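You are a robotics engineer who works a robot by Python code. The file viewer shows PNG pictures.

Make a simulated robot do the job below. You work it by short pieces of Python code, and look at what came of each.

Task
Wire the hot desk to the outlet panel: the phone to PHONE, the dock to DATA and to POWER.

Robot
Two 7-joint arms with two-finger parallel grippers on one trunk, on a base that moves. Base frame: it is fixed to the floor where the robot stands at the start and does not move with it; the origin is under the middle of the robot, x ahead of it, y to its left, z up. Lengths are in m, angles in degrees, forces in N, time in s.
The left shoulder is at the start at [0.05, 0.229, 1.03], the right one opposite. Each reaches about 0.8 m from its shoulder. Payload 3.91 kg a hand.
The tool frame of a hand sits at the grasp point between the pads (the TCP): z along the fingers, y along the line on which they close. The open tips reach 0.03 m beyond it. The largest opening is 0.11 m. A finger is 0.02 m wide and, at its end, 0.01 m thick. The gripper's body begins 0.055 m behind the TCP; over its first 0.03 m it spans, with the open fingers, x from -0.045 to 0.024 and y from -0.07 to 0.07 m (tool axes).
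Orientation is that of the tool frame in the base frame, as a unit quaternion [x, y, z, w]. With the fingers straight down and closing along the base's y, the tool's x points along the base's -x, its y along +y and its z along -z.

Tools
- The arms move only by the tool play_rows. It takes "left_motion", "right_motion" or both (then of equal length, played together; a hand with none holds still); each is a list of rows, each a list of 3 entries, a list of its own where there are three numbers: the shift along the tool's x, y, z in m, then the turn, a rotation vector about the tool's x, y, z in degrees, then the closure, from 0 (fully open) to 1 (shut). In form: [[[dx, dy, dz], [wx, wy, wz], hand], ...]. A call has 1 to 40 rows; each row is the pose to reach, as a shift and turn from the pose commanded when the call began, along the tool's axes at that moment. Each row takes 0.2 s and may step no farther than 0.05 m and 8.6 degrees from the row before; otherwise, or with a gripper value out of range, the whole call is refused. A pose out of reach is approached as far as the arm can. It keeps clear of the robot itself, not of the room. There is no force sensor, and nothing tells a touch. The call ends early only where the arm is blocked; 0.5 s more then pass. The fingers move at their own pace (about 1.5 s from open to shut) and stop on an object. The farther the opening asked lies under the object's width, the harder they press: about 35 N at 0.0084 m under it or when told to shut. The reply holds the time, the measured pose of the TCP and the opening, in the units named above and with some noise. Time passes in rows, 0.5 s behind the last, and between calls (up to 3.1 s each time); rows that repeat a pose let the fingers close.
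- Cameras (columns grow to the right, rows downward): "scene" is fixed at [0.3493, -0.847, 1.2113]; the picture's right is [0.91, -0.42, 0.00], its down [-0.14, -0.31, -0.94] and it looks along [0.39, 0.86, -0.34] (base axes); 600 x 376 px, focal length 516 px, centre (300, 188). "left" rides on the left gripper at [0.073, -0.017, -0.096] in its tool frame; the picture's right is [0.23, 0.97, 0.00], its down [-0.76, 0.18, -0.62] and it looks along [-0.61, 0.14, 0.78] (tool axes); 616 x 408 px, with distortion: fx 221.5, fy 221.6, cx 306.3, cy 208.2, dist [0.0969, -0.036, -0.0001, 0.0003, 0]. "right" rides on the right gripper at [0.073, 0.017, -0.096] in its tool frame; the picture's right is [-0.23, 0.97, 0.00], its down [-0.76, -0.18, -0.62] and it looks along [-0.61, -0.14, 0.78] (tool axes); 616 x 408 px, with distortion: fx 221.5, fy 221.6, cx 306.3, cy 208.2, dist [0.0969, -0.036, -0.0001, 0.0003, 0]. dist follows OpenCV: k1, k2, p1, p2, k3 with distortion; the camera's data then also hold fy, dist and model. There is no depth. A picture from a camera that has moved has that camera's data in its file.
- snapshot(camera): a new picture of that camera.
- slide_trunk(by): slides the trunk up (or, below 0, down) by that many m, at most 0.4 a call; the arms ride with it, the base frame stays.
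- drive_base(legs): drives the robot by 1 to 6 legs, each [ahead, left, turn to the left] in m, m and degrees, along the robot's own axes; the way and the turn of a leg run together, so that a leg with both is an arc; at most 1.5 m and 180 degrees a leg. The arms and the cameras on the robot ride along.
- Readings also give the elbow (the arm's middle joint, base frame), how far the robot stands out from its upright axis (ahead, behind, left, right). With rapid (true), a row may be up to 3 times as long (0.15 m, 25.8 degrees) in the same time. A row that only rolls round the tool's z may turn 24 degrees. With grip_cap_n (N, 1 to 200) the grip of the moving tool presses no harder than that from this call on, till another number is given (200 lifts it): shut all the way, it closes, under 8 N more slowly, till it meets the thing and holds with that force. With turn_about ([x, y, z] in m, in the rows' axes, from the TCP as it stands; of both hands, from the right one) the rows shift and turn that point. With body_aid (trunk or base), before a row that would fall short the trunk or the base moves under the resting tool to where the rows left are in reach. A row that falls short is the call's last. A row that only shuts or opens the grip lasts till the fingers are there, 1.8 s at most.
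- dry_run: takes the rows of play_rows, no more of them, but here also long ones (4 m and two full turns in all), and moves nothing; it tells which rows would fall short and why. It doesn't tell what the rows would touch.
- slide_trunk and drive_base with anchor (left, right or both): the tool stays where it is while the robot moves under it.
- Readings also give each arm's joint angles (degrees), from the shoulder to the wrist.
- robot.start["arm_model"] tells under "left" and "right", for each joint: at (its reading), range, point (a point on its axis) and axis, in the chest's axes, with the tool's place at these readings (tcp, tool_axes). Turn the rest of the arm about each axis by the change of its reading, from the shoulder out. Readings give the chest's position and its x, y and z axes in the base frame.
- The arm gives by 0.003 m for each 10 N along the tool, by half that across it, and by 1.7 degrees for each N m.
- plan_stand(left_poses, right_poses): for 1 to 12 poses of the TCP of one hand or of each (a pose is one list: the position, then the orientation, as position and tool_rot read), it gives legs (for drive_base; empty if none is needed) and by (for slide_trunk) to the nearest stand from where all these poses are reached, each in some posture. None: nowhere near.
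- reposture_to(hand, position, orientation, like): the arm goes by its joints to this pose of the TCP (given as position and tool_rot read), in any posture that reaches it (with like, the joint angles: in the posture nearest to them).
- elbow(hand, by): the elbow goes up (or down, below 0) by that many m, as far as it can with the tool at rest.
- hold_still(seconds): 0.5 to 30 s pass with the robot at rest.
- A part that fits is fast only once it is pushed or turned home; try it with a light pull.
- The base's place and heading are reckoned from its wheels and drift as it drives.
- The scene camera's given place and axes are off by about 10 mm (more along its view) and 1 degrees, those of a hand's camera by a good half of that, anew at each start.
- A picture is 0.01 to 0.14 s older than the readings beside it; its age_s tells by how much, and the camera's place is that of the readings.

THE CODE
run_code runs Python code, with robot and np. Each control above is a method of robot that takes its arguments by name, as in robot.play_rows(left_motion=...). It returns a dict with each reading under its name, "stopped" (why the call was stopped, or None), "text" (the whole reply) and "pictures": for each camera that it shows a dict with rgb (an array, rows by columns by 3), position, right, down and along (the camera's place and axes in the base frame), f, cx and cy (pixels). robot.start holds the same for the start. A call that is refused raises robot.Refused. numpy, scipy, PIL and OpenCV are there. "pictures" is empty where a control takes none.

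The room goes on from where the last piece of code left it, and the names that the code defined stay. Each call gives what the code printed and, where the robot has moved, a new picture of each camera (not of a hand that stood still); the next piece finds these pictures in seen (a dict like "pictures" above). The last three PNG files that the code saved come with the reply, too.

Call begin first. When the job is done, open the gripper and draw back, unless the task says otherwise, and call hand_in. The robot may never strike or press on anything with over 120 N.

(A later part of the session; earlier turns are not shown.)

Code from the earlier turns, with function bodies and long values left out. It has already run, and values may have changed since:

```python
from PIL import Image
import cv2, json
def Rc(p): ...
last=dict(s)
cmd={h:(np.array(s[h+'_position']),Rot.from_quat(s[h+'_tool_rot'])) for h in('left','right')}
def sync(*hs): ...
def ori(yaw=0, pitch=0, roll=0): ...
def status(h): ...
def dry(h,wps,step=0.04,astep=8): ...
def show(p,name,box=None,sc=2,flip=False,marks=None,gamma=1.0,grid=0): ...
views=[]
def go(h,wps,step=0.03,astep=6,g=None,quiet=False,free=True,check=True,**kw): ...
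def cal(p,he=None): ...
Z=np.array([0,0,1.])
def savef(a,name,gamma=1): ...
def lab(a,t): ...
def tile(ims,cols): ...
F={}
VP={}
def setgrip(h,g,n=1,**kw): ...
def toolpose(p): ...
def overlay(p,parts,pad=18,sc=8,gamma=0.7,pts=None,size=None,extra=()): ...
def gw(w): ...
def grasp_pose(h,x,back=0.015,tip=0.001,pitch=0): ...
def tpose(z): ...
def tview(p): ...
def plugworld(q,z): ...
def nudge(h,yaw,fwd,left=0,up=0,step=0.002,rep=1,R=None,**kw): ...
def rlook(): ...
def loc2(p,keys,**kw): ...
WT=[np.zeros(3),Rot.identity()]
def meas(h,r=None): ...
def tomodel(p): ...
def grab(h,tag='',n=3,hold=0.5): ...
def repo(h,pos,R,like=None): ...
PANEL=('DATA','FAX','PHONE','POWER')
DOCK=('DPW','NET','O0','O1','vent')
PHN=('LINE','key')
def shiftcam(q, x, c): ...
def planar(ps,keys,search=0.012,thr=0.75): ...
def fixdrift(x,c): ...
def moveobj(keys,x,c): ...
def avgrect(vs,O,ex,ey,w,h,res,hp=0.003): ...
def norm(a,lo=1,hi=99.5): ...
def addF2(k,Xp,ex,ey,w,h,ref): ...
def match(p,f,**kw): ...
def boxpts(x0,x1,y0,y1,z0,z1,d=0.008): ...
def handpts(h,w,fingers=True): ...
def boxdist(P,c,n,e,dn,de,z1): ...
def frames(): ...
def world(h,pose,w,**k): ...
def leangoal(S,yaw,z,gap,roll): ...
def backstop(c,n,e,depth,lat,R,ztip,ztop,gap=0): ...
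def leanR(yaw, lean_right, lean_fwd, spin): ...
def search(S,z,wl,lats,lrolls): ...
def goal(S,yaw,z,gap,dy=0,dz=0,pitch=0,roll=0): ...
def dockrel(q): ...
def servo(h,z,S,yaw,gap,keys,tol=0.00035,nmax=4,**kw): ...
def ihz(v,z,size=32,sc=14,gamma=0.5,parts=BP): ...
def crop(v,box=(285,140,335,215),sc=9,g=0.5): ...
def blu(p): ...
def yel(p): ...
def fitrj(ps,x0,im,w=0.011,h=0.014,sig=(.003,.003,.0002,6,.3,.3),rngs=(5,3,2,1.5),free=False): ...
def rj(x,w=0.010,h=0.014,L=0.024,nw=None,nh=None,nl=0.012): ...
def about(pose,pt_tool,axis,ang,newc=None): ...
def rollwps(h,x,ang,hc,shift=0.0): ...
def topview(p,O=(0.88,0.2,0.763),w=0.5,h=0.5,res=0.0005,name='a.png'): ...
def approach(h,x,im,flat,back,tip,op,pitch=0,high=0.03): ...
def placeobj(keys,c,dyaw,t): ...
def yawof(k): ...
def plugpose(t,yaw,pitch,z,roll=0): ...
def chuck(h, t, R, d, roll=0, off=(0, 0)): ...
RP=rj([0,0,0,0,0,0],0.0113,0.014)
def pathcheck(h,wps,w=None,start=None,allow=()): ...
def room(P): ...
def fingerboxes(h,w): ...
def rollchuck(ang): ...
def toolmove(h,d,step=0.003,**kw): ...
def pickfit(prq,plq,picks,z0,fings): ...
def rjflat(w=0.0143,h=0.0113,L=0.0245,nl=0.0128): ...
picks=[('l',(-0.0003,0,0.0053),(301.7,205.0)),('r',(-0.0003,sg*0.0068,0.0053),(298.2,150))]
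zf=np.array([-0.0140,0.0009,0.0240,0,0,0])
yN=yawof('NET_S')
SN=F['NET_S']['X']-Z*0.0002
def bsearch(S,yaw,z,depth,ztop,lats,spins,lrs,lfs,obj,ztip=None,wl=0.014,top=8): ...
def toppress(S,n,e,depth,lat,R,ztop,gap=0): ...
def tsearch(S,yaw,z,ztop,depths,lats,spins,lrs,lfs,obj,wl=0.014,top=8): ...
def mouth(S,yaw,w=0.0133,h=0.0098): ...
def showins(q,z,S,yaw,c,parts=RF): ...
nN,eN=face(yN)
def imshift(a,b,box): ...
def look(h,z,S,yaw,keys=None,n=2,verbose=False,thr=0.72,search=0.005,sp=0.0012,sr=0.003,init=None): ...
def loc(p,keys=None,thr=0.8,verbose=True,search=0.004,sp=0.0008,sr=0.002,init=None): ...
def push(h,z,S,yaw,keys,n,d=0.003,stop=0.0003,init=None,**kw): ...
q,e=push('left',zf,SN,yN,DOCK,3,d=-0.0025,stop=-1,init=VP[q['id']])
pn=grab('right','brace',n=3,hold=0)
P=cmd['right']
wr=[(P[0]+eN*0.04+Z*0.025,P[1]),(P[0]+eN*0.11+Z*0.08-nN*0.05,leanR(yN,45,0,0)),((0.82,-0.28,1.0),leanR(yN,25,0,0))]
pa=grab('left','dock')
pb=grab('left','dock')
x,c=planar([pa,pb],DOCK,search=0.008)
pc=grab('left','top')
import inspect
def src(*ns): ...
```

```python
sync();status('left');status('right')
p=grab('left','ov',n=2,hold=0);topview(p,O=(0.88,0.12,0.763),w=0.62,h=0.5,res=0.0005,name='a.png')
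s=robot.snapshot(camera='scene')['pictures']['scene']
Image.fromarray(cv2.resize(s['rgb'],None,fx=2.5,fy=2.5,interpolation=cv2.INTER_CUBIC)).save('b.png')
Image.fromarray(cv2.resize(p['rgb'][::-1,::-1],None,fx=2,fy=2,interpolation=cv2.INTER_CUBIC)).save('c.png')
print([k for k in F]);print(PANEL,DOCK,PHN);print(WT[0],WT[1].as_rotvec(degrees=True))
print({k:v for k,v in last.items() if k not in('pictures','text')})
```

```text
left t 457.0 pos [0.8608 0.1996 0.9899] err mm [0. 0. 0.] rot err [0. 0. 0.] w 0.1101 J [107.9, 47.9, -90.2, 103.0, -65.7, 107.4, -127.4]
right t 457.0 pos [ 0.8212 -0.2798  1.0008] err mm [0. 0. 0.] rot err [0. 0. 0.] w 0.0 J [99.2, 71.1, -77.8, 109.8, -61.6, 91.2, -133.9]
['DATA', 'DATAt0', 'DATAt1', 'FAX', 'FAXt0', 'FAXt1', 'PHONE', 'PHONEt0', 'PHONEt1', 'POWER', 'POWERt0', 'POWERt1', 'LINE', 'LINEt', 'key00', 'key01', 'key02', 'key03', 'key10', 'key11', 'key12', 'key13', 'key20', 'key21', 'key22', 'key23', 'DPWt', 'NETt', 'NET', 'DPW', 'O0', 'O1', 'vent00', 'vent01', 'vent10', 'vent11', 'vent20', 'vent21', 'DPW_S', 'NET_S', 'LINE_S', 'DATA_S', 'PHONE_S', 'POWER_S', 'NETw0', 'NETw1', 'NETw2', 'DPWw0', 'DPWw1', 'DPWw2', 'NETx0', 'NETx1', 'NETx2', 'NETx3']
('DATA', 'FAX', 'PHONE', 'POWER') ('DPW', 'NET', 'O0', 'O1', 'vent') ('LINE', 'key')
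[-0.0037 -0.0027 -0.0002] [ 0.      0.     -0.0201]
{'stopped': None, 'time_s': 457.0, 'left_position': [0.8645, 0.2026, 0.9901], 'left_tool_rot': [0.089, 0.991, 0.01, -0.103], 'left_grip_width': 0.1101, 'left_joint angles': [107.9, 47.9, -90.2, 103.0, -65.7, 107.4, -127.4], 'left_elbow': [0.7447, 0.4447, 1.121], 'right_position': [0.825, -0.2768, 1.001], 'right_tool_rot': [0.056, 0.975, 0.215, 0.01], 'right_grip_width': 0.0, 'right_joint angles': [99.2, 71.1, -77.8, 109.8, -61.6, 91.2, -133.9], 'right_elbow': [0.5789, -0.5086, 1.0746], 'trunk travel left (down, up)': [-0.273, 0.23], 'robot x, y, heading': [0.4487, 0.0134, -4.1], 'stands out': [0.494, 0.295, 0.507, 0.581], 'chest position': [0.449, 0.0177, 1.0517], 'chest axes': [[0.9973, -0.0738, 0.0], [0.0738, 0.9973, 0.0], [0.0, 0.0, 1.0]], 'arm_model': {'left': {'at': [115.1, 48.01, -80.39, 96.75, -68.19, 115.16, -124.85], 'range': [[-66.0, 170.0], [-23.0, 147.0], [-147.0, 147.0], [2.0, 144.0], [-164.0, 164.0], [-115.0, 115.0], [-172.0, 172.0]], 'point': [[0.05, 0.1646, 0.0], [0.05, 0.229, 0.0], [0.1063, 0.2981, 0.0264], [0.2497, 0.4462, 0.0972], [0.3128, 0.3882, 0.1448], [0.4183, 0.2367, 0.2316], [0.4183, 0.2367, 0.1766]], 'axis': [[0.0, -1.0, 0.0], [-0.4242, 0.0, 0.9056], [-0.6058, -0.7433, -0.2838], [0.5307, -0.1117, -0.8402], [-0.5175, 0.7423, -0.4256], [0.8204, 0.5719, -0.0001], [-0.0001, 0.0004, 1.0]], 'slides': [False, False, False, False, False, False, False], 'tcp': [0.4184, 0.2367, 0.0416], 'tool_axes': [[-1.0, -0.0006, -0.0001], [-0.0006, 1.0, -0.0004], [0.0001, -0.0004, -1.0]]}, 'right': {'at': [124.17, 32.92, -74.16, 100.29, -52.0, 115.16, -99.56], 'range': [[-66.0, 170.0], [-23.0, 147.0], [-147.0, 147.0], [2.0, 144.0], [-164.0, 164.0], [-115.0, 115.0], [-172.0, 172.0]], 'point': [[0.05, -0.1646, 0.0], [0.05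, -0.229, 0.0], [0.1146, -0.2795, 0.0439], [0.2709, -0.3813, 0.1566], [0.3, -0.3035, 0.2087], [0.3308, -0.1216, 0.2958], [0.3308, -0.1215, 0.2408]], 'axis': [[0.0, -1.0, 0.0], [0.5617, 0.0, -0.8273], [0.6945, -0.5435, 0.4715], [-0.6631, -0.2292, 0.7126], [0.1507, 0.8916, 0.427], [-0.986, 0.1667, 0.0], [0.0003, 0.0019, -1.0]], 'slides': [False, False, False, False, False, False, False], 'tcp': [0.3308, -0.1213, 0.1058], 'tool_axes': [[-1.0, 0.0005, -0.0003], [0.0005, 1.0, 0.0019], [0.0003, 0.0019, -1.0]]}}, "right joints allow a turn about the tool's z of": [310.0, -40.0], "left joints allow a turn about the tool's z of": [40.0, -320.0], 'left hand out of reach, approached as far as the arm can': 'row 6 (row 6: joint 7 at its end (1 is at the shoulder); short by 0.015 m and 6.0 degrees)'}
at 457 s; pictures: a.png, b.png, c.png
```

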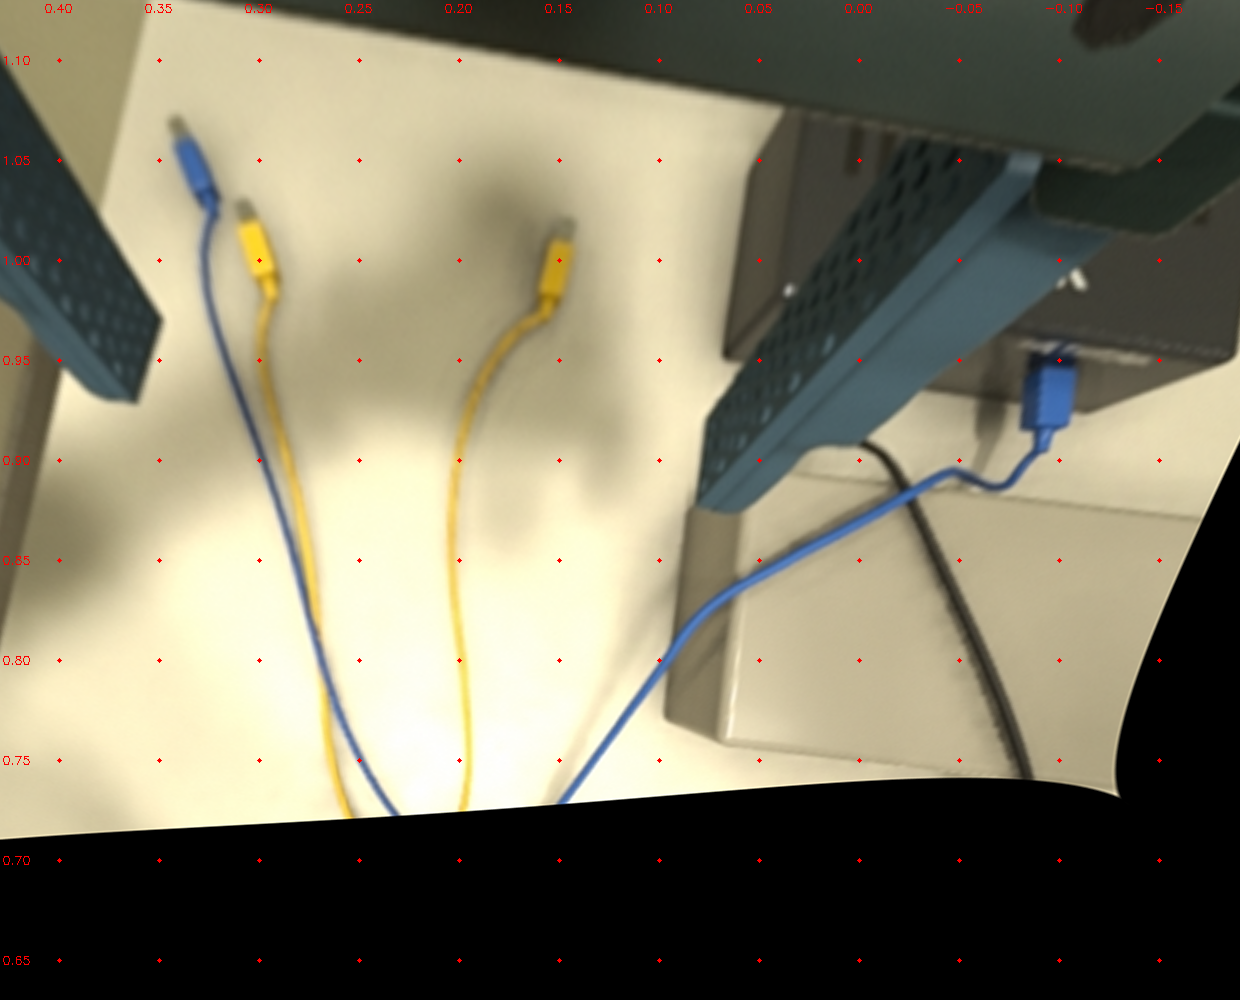

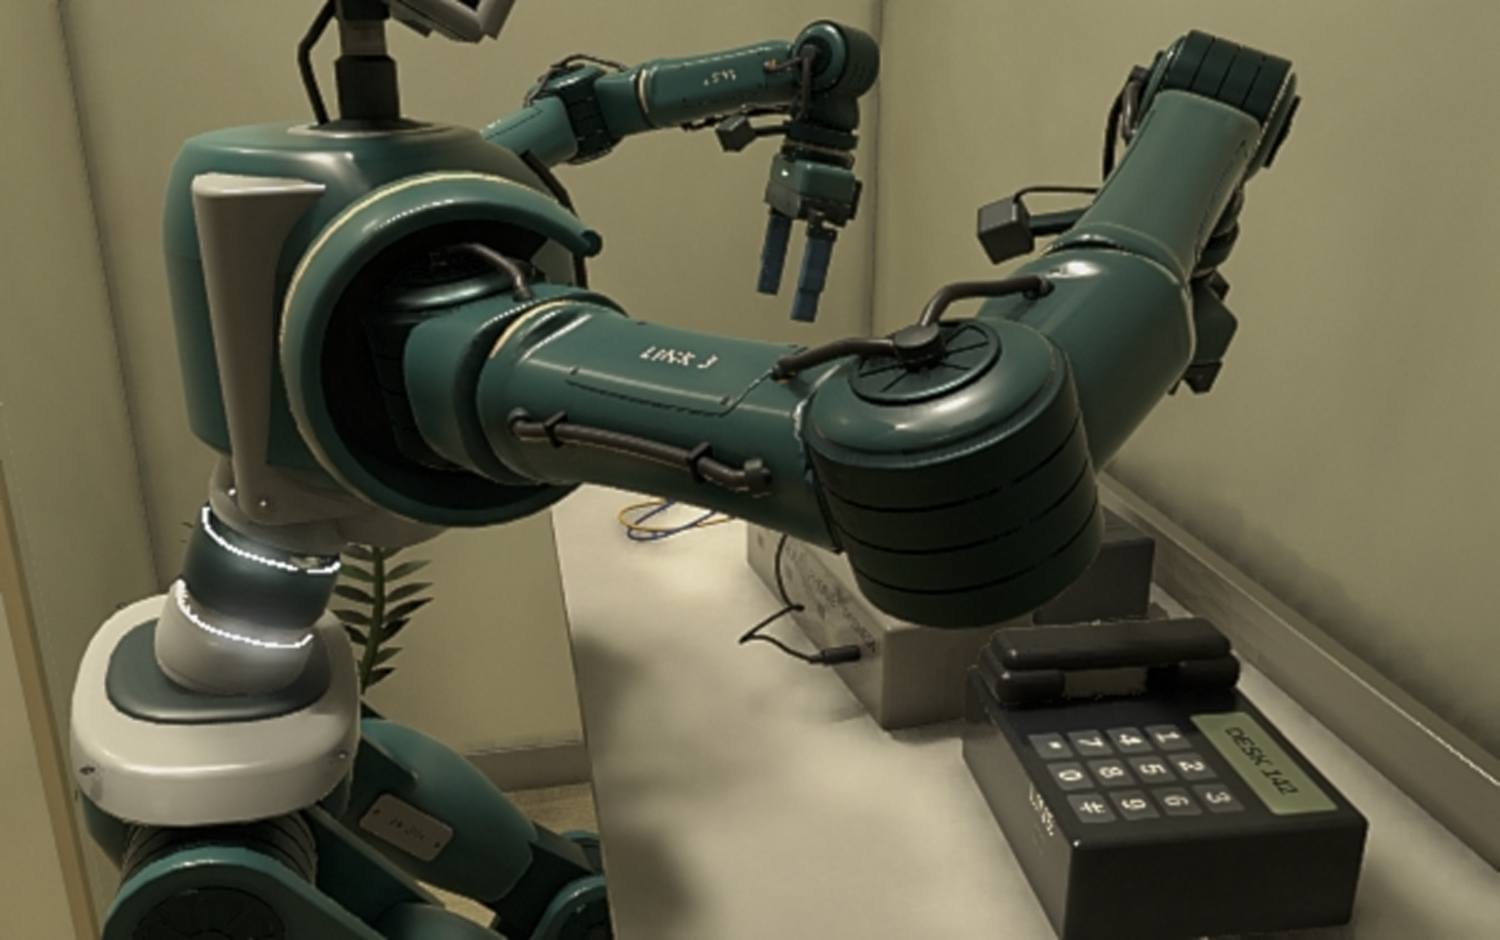

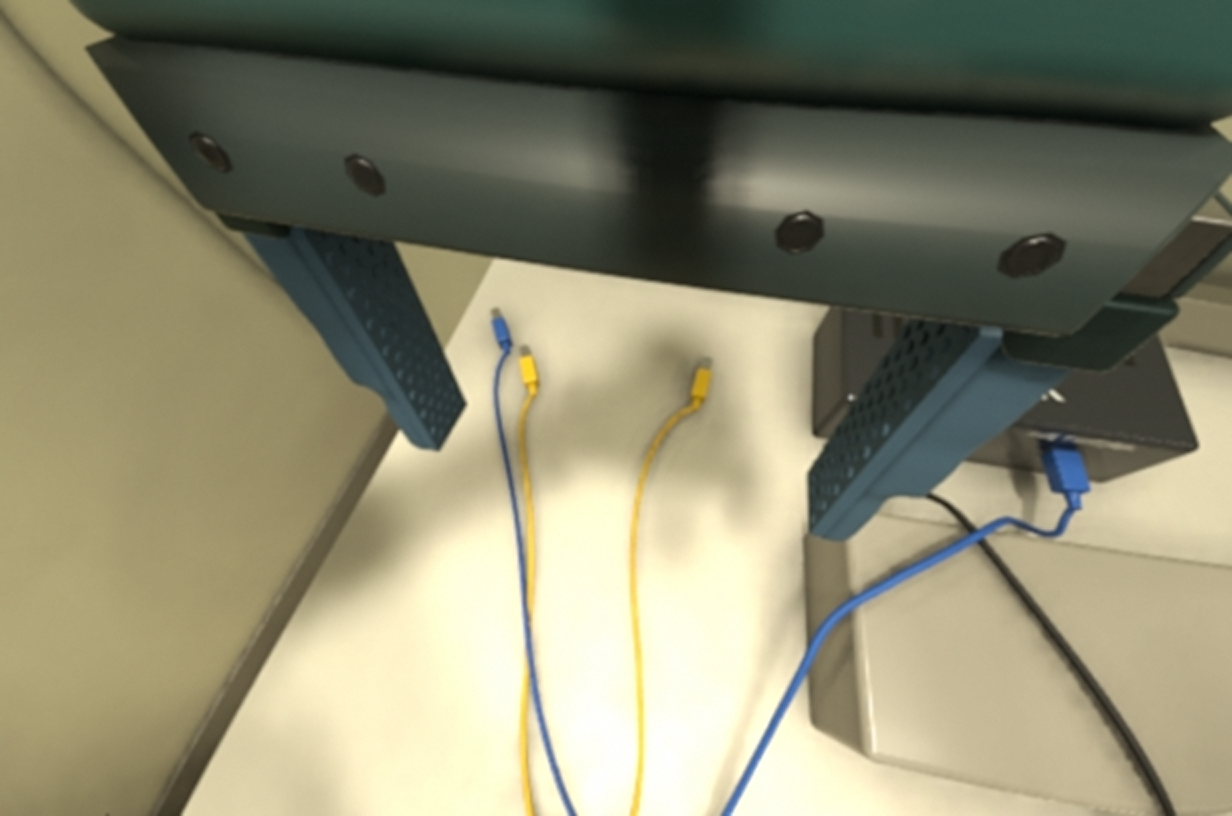

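```python
pr=grab('right','ov',n=2,hold=0)
Image.fromarray(cv2.resize(pr['rgb'][::-1,::-1],None,fx=2,fy=2,interpolation=cv2.INTER_CUBIC)).save('a.png')
ims=[robot.snapshot(camera='scene')['pictures']['scene']['rgb'].astype(np.float32) for i in range(3)]
a=np.mean(ims,0)[190:300,240:400];savef(cv2.resize(a,None,fx=9,fy=9,interpolation=cv2.INTER_CUBIC),'b.png',0.8)
print([(v['id'],v['hand'],v['tag'],v['tp'].round(2).tolist()) for v in views[-75:]])
```

```text
[(114, 'left', 'rj', [1.03, 0.28, 0.86]), (115, 'left', 'rj', [1.05, 0.28, 0.81]), (116, 'left', 'rj', [1.0, 0.25, 0.86]), (117, 'left', 'pick', [1.05, 0.3, 0.83]), (118, 'left', 'pick', [1.05, 0.3, 0.81]), (119, 'left', 'pick', [1.05, 0.3, 0.8]), (120, 'left', 'roll', [1.04, 0.32, 0.79]), (121, 'left', 'roll', [1.04, 0.32, 0.79]), (122, 'left', 'roll', [1.04, 0.33, 0.8]), (123, 'left', 'roll', [1.04, 0.34, 0.81]), (124, 'left', 'top', [0.88, 0.24, 0.97]), (125, 'left', 'pick', [1.05, 0.3, 0.82]), (126, 'left', 'pick', [1.05, 0.29, 0.81]), (127, 'left', 'pick', [1.05, 0.29, 0.8]), (128, 'left', 'pick', [1.0, 0.19, 0.82]), (129, 'left', 'pick', [1.0, 0.19, 0.81]), (130, 'left', 'pick', [1.0, 0.19, 0.79]), (131, 'left', 'top', [1.0, 0.29, 0.81]), (132, 'left', 'top', [1.0, 0.29, 0.85]), (133, 'left', 'push', [0.89, -0.08, 0.82]), (134, 'left', 'dock', [0.89, -0.01, 0.91]), (135, 'left', 'dock', [0.87, 0.02, 0.92]), (136, 'left', 'pick', [1.06, 0.26, 0.82]), (137, 'left', 'pick', [1.06, 0.26, 0.81]), (138, 'left', 'pick', [1.06, 0.26, 0.79]), (139, 'left', 'tr', [0.85, 0.09, 0.97]), (140, 'right', 'tr', [0.9, 0.01, 0.98]), (141, 'left', 'tr', [0.85, 0.09, 0.97]), (142, 'right', 'tr', [0.89, 0.03, 0.97]), (143, 'left', 'tr', [0.85, 0.09, 0.97]), (144, 'right', 'tr', [0.88, 0.05, 0.96]), (145, 'left', 'tr', [0.85, 0.09,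 0.97]), (146, 'left', 'tr', [0.85, 0.09, 0.97]), (147, 'left', 'tr', [0.85, 0.09, 0.97]), (148, 'right', 'tr', [0.88, 0.04, 0.96]), (149, 'right', 'tr', [0.89, 0.03, 0.97]), (150, 'left', 'tr', [0.85, 0.09, 0.97]), (151, 'left', 'ins', [0.9, -0.06, 0.88]), (152, 'left', 'ins', [0.9, -0.06, 0.85]), (153, 'left', 'ins', [0.9, -0.06, 0.82]), (154, 'right', 'brace', [1.0, -0.11, 0.86]), (155, 'left', 'ins', [0.9, -0.06, 0.82]), (156, 'right', 'brace', [1.0, -0.11, 0.86]), (157, 'right', 'brace', [1.0, -0.11, 0.85]), (158, 'right', 'brace', [1.0, -0.11, 0.85]), (159, 'right', 'brace', [1.0, -0.11, 0.85]), (160, 'right', 'brace', [1.0, -0.11, 0.85]), (161, 'left', 'ins', [0.9, -0.06, 0.82]), (162, 'left', 'ins', [0.9, -0.06, 0.82]), (163, 'left', 'ins', [0.9, -0.06, 0.82]), (164, 'left', 'ins', [0.9, -0.06, 0.82]), (165, 'left', 'ins', [0.9, -0.06, 0.82]), (166, 'left', 'ins', [0.91, -0.06, 0.82]), (167, 'left', 'ins', [0.91, -0.06, 0.82]), (168, 'left', 'ins', [0.91, -0.06, 0.82]), (169, 'left', 'ins', [0.91, -0.06, 0.82]), (170, 'left', 'ins', [0.91, -0.06, 0.82]), (171, 'left', 'ins', [0.92, -0.06, 0.82]), (172, 'left', 'ins', [0.92, -0.06, 0.82]), (173, 'left', 'ins', [0.92, -0.06, 0.82]), (174, 'left', 'ins', [0.92, -0.06, 0.82]), (175, 'right', 'brace', [1.0, -0.12, 0.85]), (176, 'left', 'ins', [0.92, -0.06, 0.82]), (177, 'left', 'ins', [0.92, -0.06, 0.82]), (178, 'left', 'ins', [0.92, -0.06, 0.82]), (179, 'left', 'ins', [0.92, -0.06, 0.82]), (180, 'left', 'ins', [0.92, -0.06, 0.82]), (181, 'left', 'ins', [0.92, -0.06, 0.82]), (182, 'left', 'ins', [0.92, -0.06, 0.82]), (183, 'right', 'brace', [1.0, -0.11, 0.86]), (184, 'left', 'dock', [0.89, -0.01, 0.92]), (185, 'left', 'dock', [0.87, 0.03, 0.93]), (186, 'left', 'top', [0.86, 0.2, 0.99]), (187, 'left', 'ov', [0.86, 0.2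, 0.99]), (188, 'right', 'ov', [0.82, -0.28, 1.0])]
at 457 s; pictures: a.png, b.png
```

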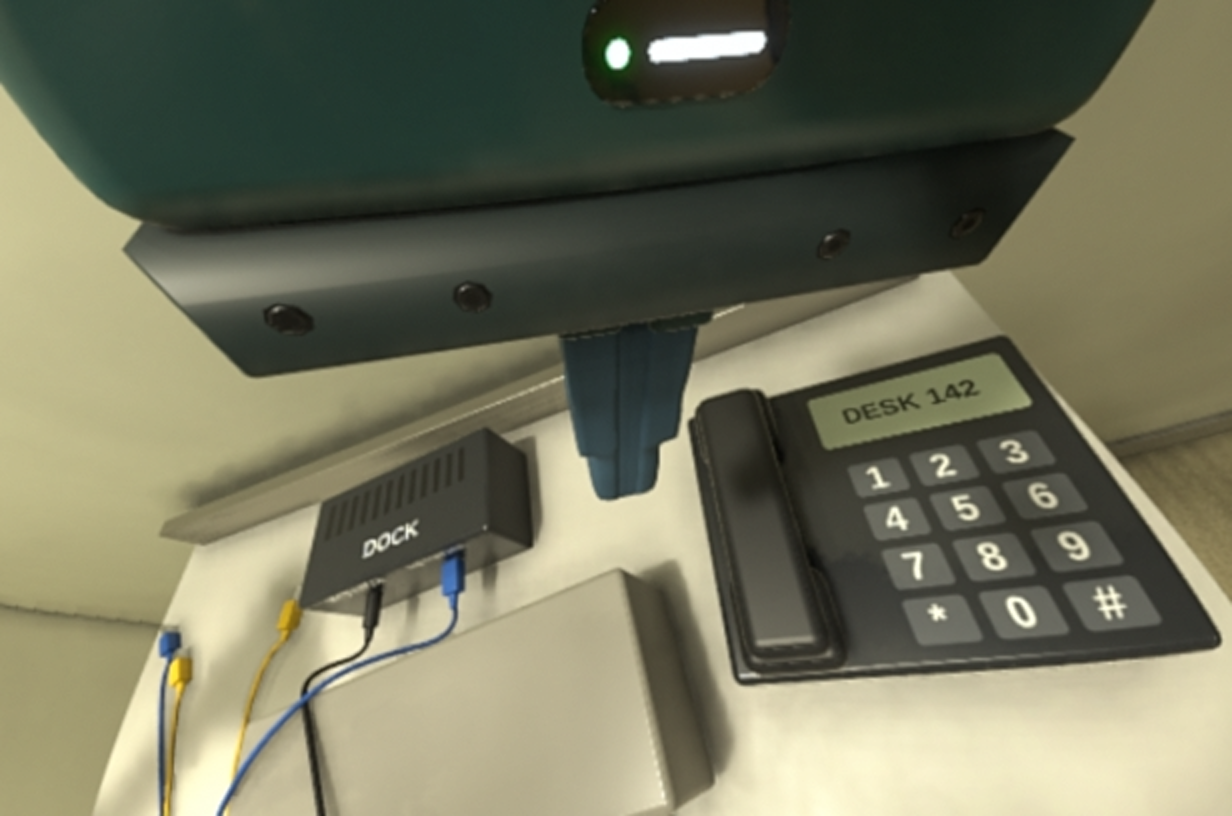

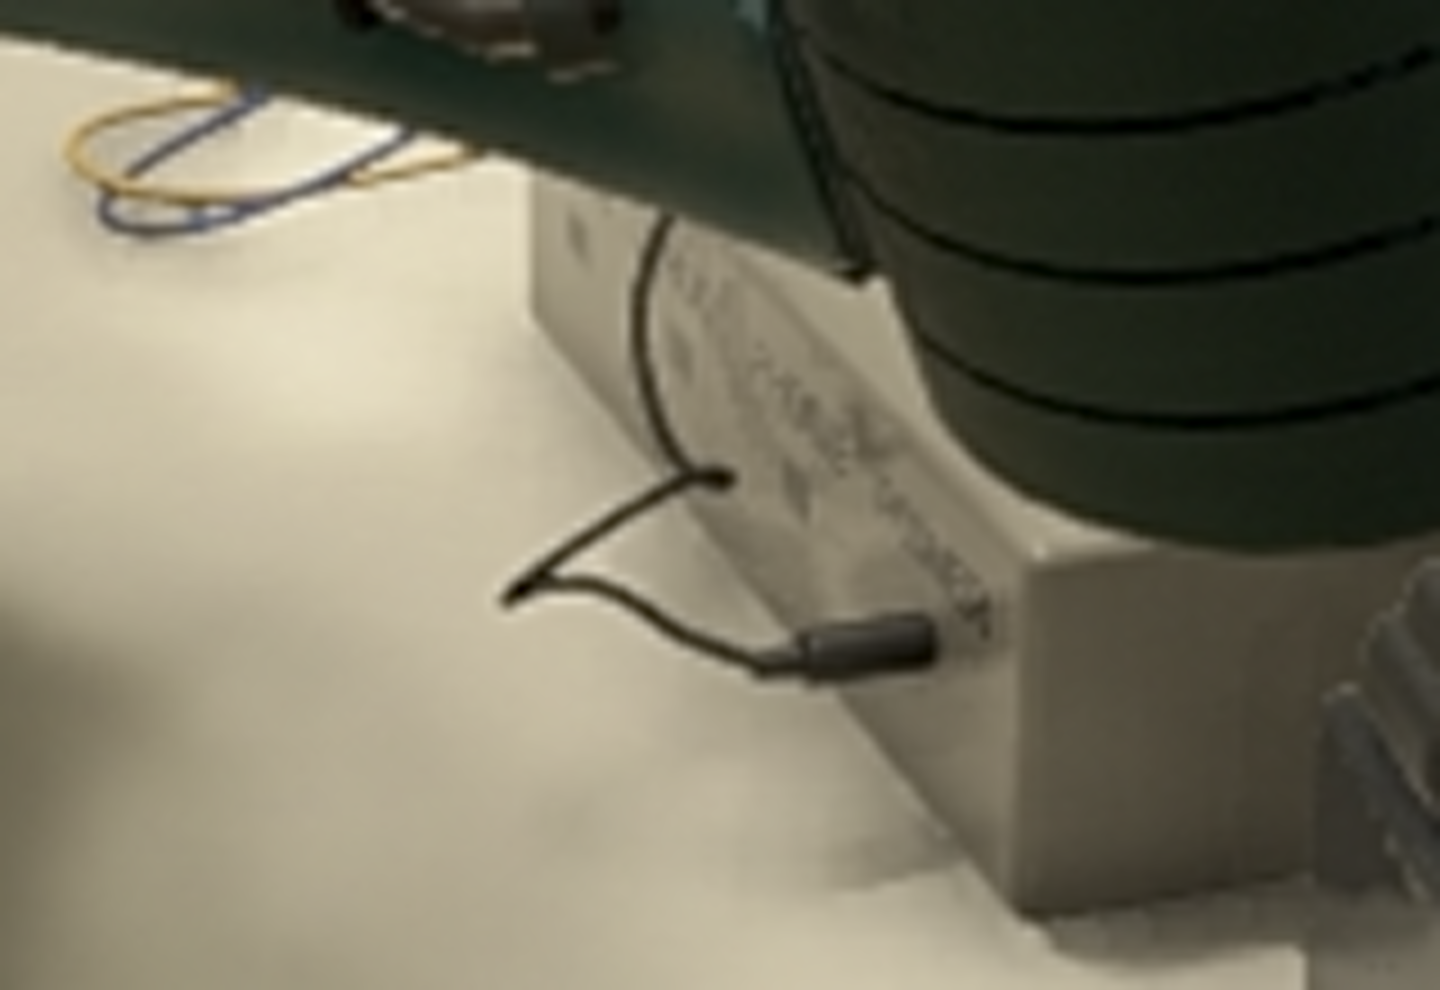

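```python
print(grasp_pose('left',np.array([1.003,0.150,0.767,-14,0,0]),0.014,0.0015,0)[0])
x,z0=approach('left',[1.003,0.150,0.767,-14,0,0],yel,False,0.014,0.0015,0.026)
Image.fromarray(cv2.resize(views[-1]['rgb'][::-1,::-1],None,fx=2,fy=2,interpolation=cv2.INTER_CUBIC)).save('b.png')
```

```text
[0.9892 0.1525 0.7915]
left width 0.0264 None
{'desk': 0.031}
left t 461.0 pos [0.9915 0.1528 0.8219] err mm [2.3 0.3 0.4] rot err [-0.1  0.1  0.1] w 0.0264 J [89.6, 33.6, -97.0, 81.3, -89.1, 82.7, -142.1]
plug [  1.0026   0.1496   0.767  -14.0452  -0.0129  -0.208 ] 0.099 76 move [ -1.4  -0.8 -30.3] [ 0.2 -0.  -0.1]
plug [  1.0024   0.1505   0.767  -13.9414  -0.0207  -0.1933] 0.097 81 move [  0.8  -0.7 -14.5] [ 0.1 -0.  -0.1]
in tool [-0.0134  0.0011  0.0242 -0.6631 -0.0255  0.1676] 0.173 87
at 465 s; pictures: scene, left, a.png, b.png
```

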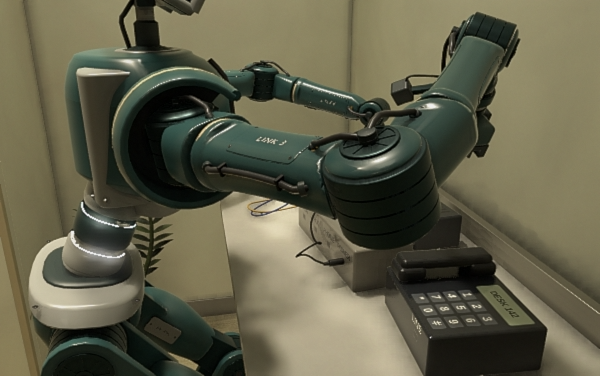

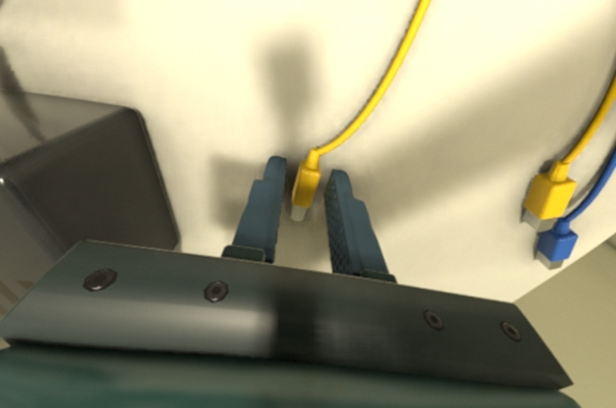

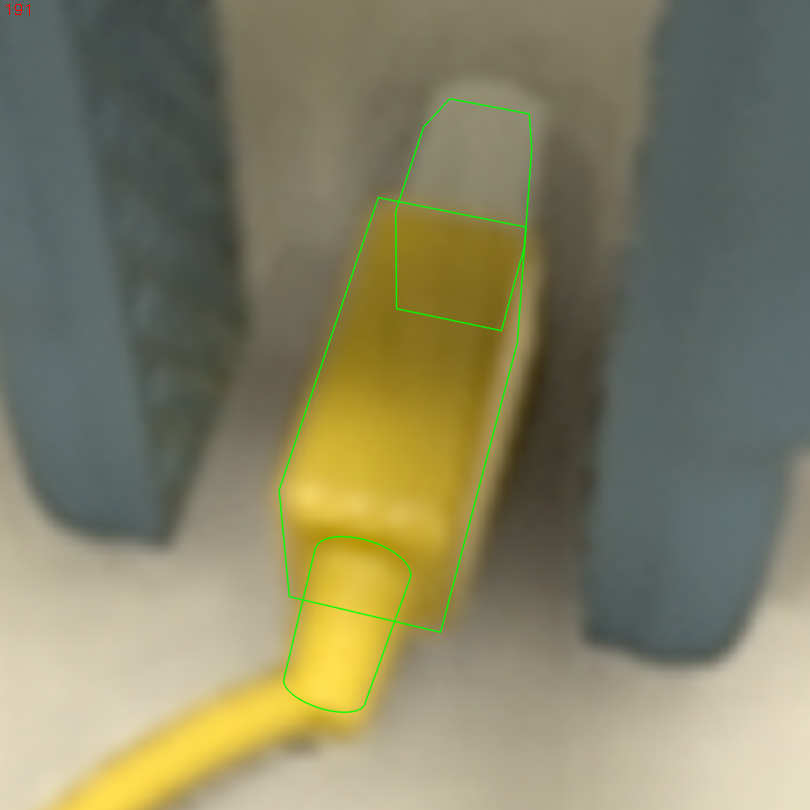

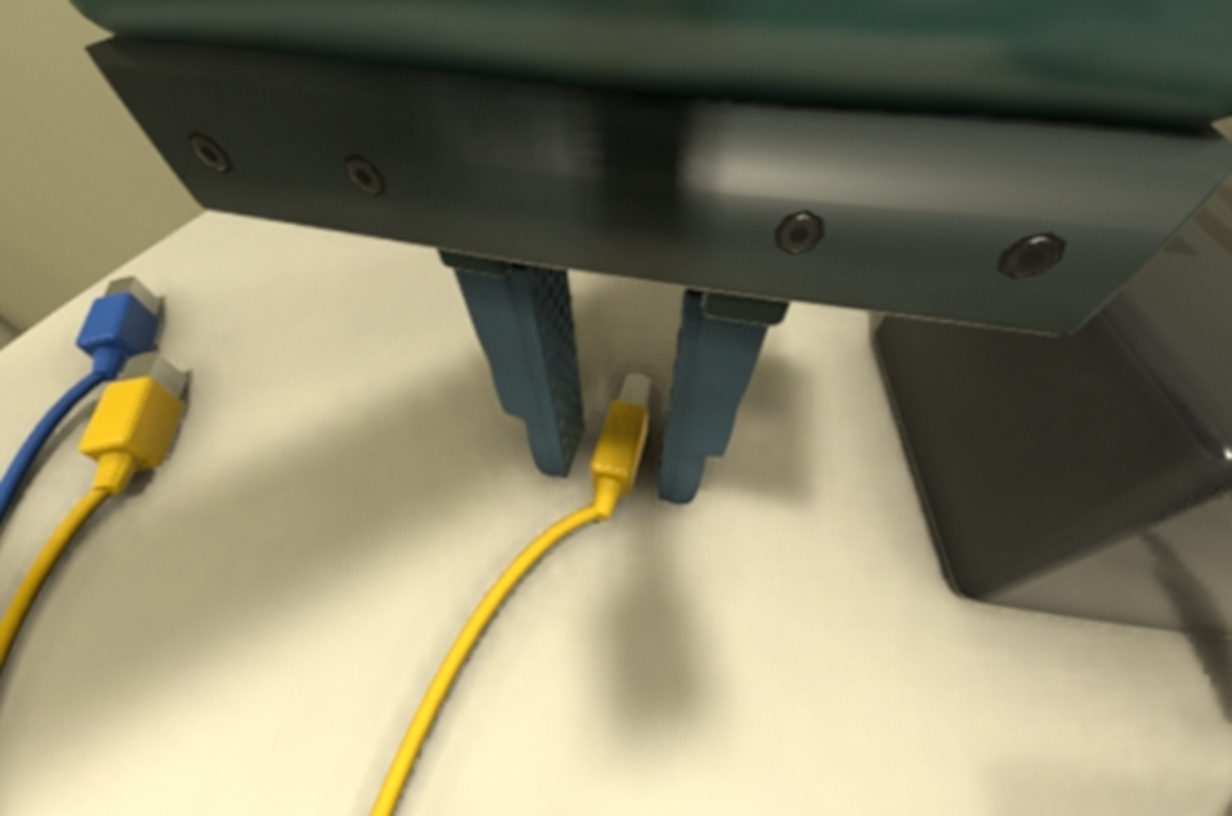

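```python
setgrip('left',1.0)
z=np.array([-0.0145,0.0009,0.025,0,0,0.])
TR=np.array([0.83,0.07,0.95])
P=meas('left');wps=[(P[0]+Z*0.06+np.array([-0.02,0,0]),P[1]),plugpose(TR,-55,25,z)]
pathcheck('left',wps);go('left',wps,step=0.02,astep=5)
pl=grab('left','tr',n=2)
def inhand(p,z,parts=RP,size=45,sc=9):
    t,R=tpose(z);return overlay(tview(p),[t+R.apply(P) for P in parts],size=size,sc=sc)
savef(tile([inhand(pl,z),inhand(views[139],z)],2),'a.png')
t,R=plugworld(cal(pl),z);print(t)
for d in (0.08,0.04,0.025):
    C=chuck('right',t,R,d);print(d,room(world('right',C,0.03)))
print(views[140]['J'],views[142]['J'],views[144]['J'],views[148]['J'])
print(dry('right',[chuck('right',t,R,0.06)]))
```

```text
left width 0.0108 None
{'dock': 0.03, 'desk': 0.009}
left t 469.4 pos [0.8145 0.0898 0.9642] err mm [-1.2  0.9 -2.3] rot err [ 0.2  0.1 -0.3] w 0.0108 J [102.9, 50.6, -85.0, 132.1, -87.0, 74.5, -147.3]
[0.8293 0.0698 0.9471]
0.08 {'wall': 0.037, 'rail': 0.19, 'dock': 0.147, 'panel': 0.133, 'phone': 0.211, 'handset': 0.18, 'desk': 0.211}
0.04 {'wall': 0.064, 'rail': 0.19, 'dock': 0.131, 'panel': 0.117, 'phone': 0.213, 'handset': 0.186, 'desk': 0.195}
0.025 {'wall': 0.074, 'rail': 0.19, 'dock': 0.124, 'panel': 0.11, 'phone': 0.214, 'handset': 0.19, 'desk': 0.188}
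[89.9, 18.9, -85.4, 66.6, -27.4, 84.5, -83.0] [88.7, 18.3, -85.7, 70.1, -28.3, 80.5, -82.0] [88.0, 18.2, -86.2, 73.4, -29.3, 76.9, -80.5] [99.8, 16.6, -106.0, 73.1, -11.0, 72.8, -2.4]
every row is in reach
at 470 s; pictures: scene, left, a.png
```

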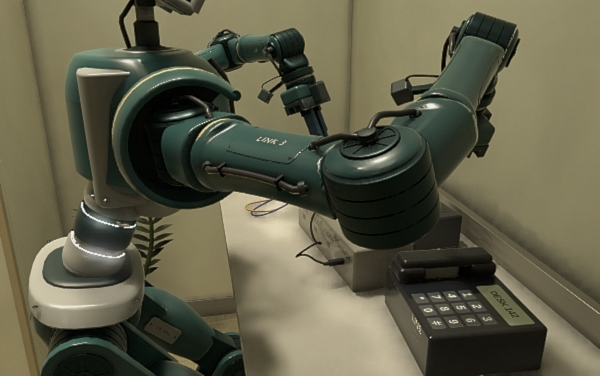

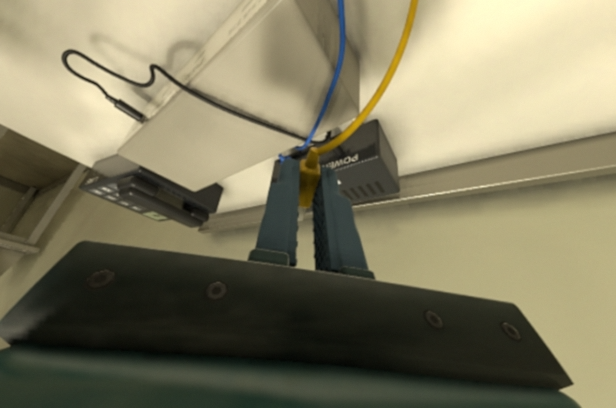

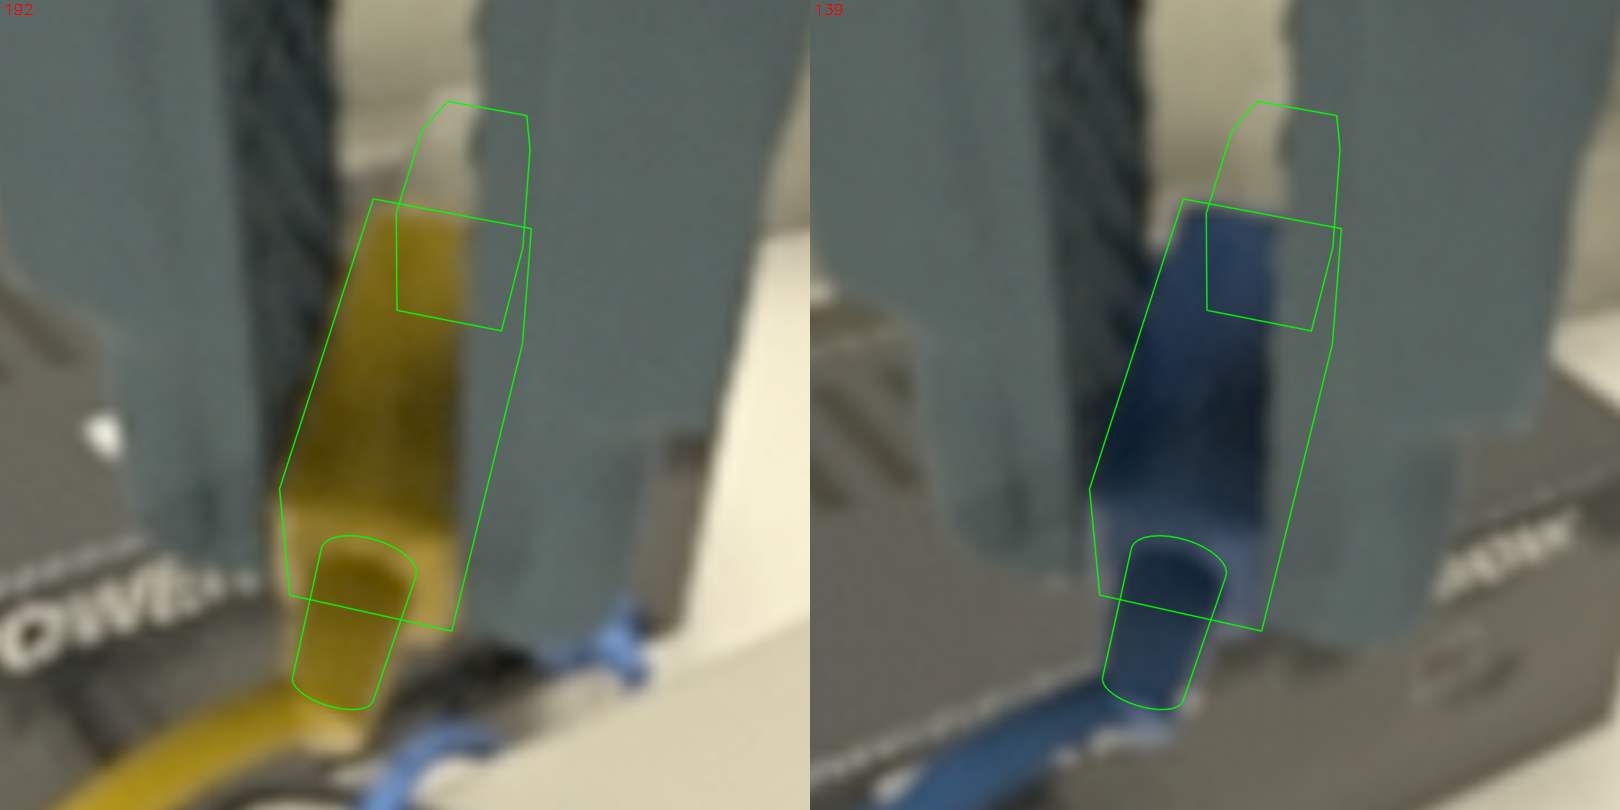

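```python
z=np.array([-0.0149,0.0009,0.0256,0,0,0.])
t,R=plugworld(cal(pl),z)
setgrip('right',gw(0.03))
C=chuck('right',t,R,0.07);P=meas('right')
wps=[C,chuck('right',t,R,0.025)]
pathcheck('right',wps)
go('right',wps[:1],step=0.025,astep=6)
go('right',wps[1:],step=0.015,astep=6)
pl=grab('left','tr',n=2);pr=grab('right','tr',n=2,hold=0)
def rview(pr,pl,z,parts=RP,size=40,sc=10,wl=None):
    t,R=plugworld(cal(pl),z);tl,Rl=toolpose(cal(pl))
    return overlay(cal(pr),[t+R.apply(P) for P in parts[:2]]+[tl+Rl.apply(P) for P in fingerboxes('left',wl or pl['w'])],size=size,sc=sc)
savef(tile([rview(pr,pl,z),rview(views[142],views[141],z)],2),'a.png')
```

```text
right width 0.0297 None
{'hand': 0.031}
right t 473.7 pos [ 0.8781 -0.0065  0.9894] err mm [-2.8 -0.7  0.9] rot err [-0.1 -0.   0.3] w 0.0297 J [87.8, 24.9, -83.3, 76.1, -29.4, 81.8, -80.4]
right t 474.8 pos [0.8576 0.0296 0.9695] err mm [ 0.1  1.8 -0.2] rot err [-0.2 -0.1  0.4] w 0.0297 J [85.7, 22.8, -84.1, 80.8, -31.5, 75.1, -78.9]
at 475 s; pictures: scene, right, a.png
```

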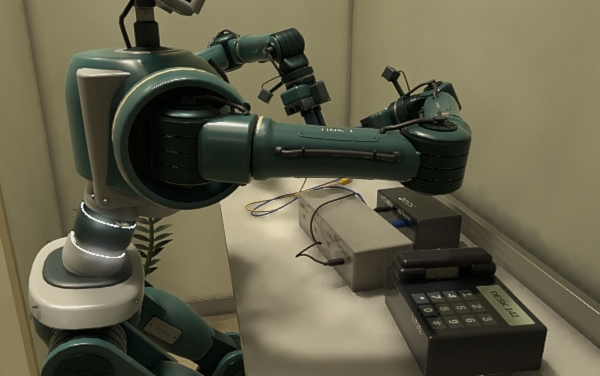

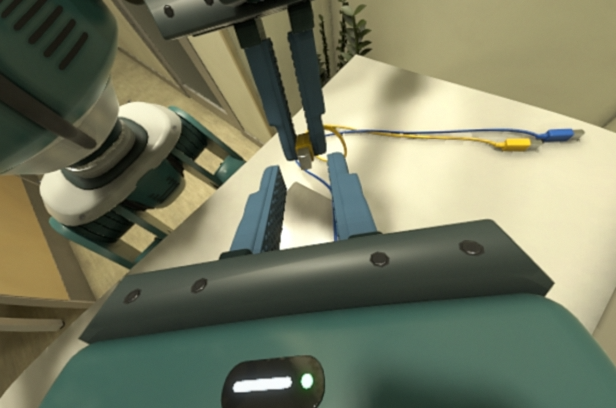

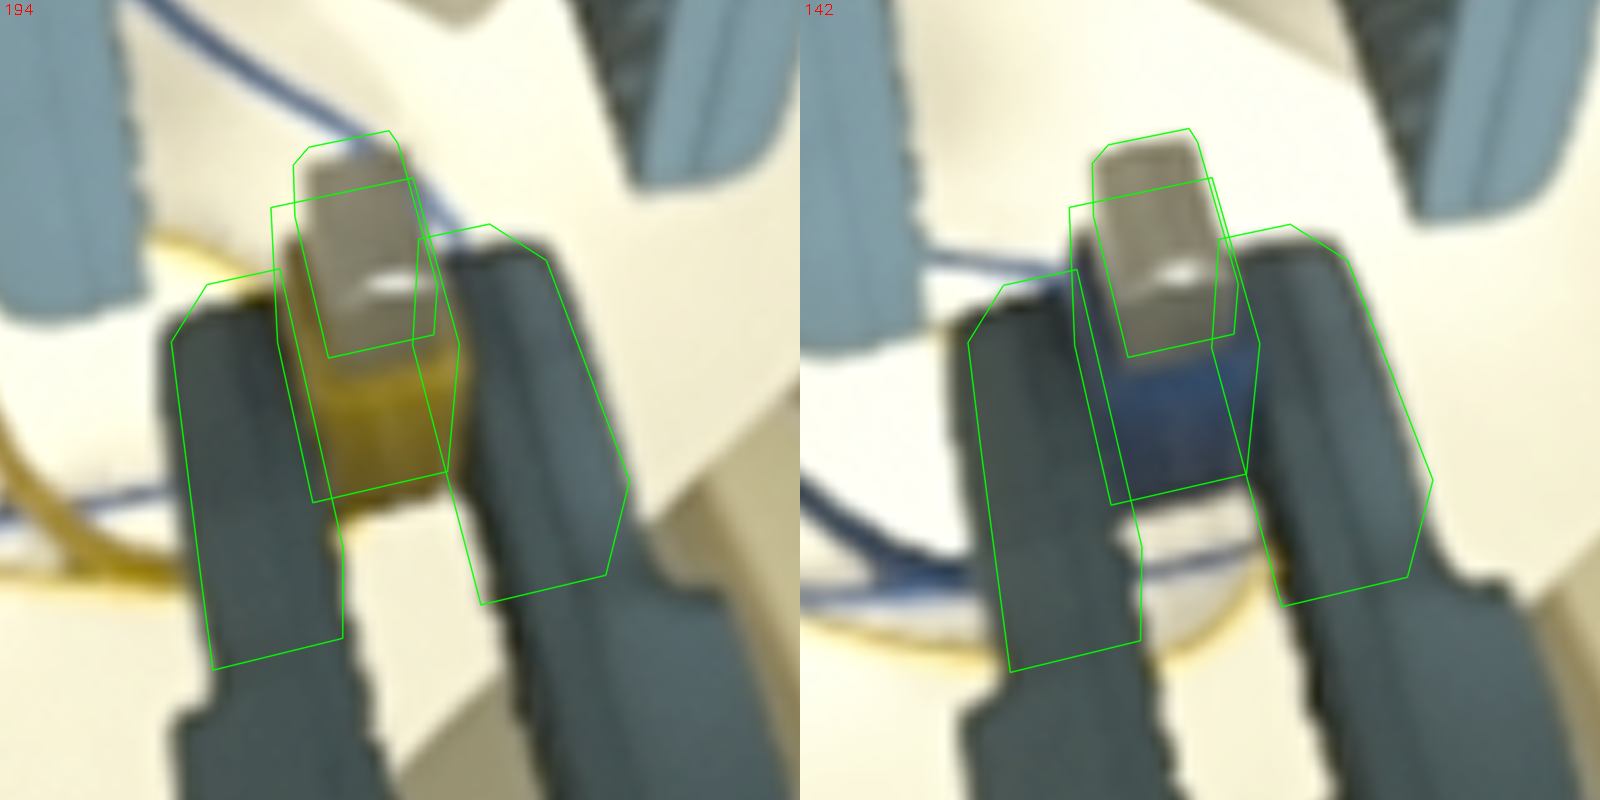

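```python
print(picks);print(fings)
print(RP[0].min(0),RP[0].max(0),RP[1].min(0),RP[1].max(0))
def relpose(pr,pl,z):
    t,R=plugworld(cal(pl),z);tr,Rr=toolpose(cal(pr));return Rr.inv().apply(t-tr),(Rr.inv()*R)
for a,b in ((142,141),(144,143),(194,193)):
    t_,R_=relpose(views[a],views[b],z);print(a,t_*1e3,R_.as_matrix().round(3).tolist())
ims=[overlay(views[i],[np.array([views[i]['position']+Rc(views[i])@np.array([0,-0.2,1.0])*0.1+d for d in np.eye(3)*1e-4])],size=50,sc=6) for i in (142,194,144,148,149)]
savef(tile(ims,3),'a.png')
```

```text
[('l', (-0.0003, 0, 0.0053), (301.7, 205.0)), ('r', (-0.0003, np.float64(0.0068), 0.0053), (298.2, 150))]
Traceback (most recent call last):
  File "code109", line 1, in <module>
    print(picks);print(fings)
                       ^^^^^
NameError: name 'fings' is not defined
at 475 s; pictures: none, as the robot has not moved
```

```python
def relpose(pr,pl,z):
    t,R=plugworld(cal(pl),z);tr,Rr=toolpose(cal(pr));return Rr.inv().apply(t-tr),(Rr.inv()*R)
for a,b in ((142,141),(144,143),(194,193)):
    t_,R_=relpose(views[a],views[b],z);print(a,t_*1e3,R_.as_matrix().round(3).tolist())
def crop(p,c=(305,160),hw=50,sc=6,gamma=0.7):
    M=np.array([[-sc,0,sc*(c[0]+hw)],[0,-sc,sc*(c[1]+hw)]],float);a=(255*(p['rgb']/255.)**gamma).astype(np.uint8)
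    b=cv2.warpAffine(a,M,(2*hw*sc,2*hw*sc),flags=cv2.INTER_CUBIC)
    for u in range((c[0]-hw)//10*10+10,c[0]+hw,10):
        cv2.putText(b,str(u),(int(sc*(c[0]+hw-u))-12,2*hw*sc-4),0,0.4,(255,0,0),1)
        for v in range((c[1]-hw)//10*10+10,c[1]+hw,10):
            cv2.circle(b,(int(sc*(c[0]+hw-u)),int(sc*(c[1]+hw-v))),1,(255,0,0),-1);cv2.putText(b,str(v),(2,int(sc*(c[1]+hw-v))+4),0,0.4,(255,0,0),1)
    return lab(b,p.get('id',''))
savef(tile([crop(views[i]) for i in (142,194,144,148,149)],3),'a.png')
print(imshift(views[142],views[194],(286,110,330,150)),imshift(views[142],views[194],(262,40,325,100)))
```

```text
142 [-1.757  -1.2249 51.3476] [[0.0, -0.003, 1.0], [-0.002, 1.0, 0.003], [-1.0, -0.002, 0.0]]
144 [-2.2506  1.7056 31.9175] [[-0.005, 0.007, 1.0], [0.001, 1.0, -0.007], [-1.0, 0.001, -0.005]]
194 [-0.7014  0.4771 54.141 ] [[-0.003, -0.003, 1.0], [-0.005, 1.0, 0.003], [-1.0, -0.005, -0.003]]
[ 1.2433 -2.9625] [4.2083 8.5515]
at 475 s; pictures: a.png
```

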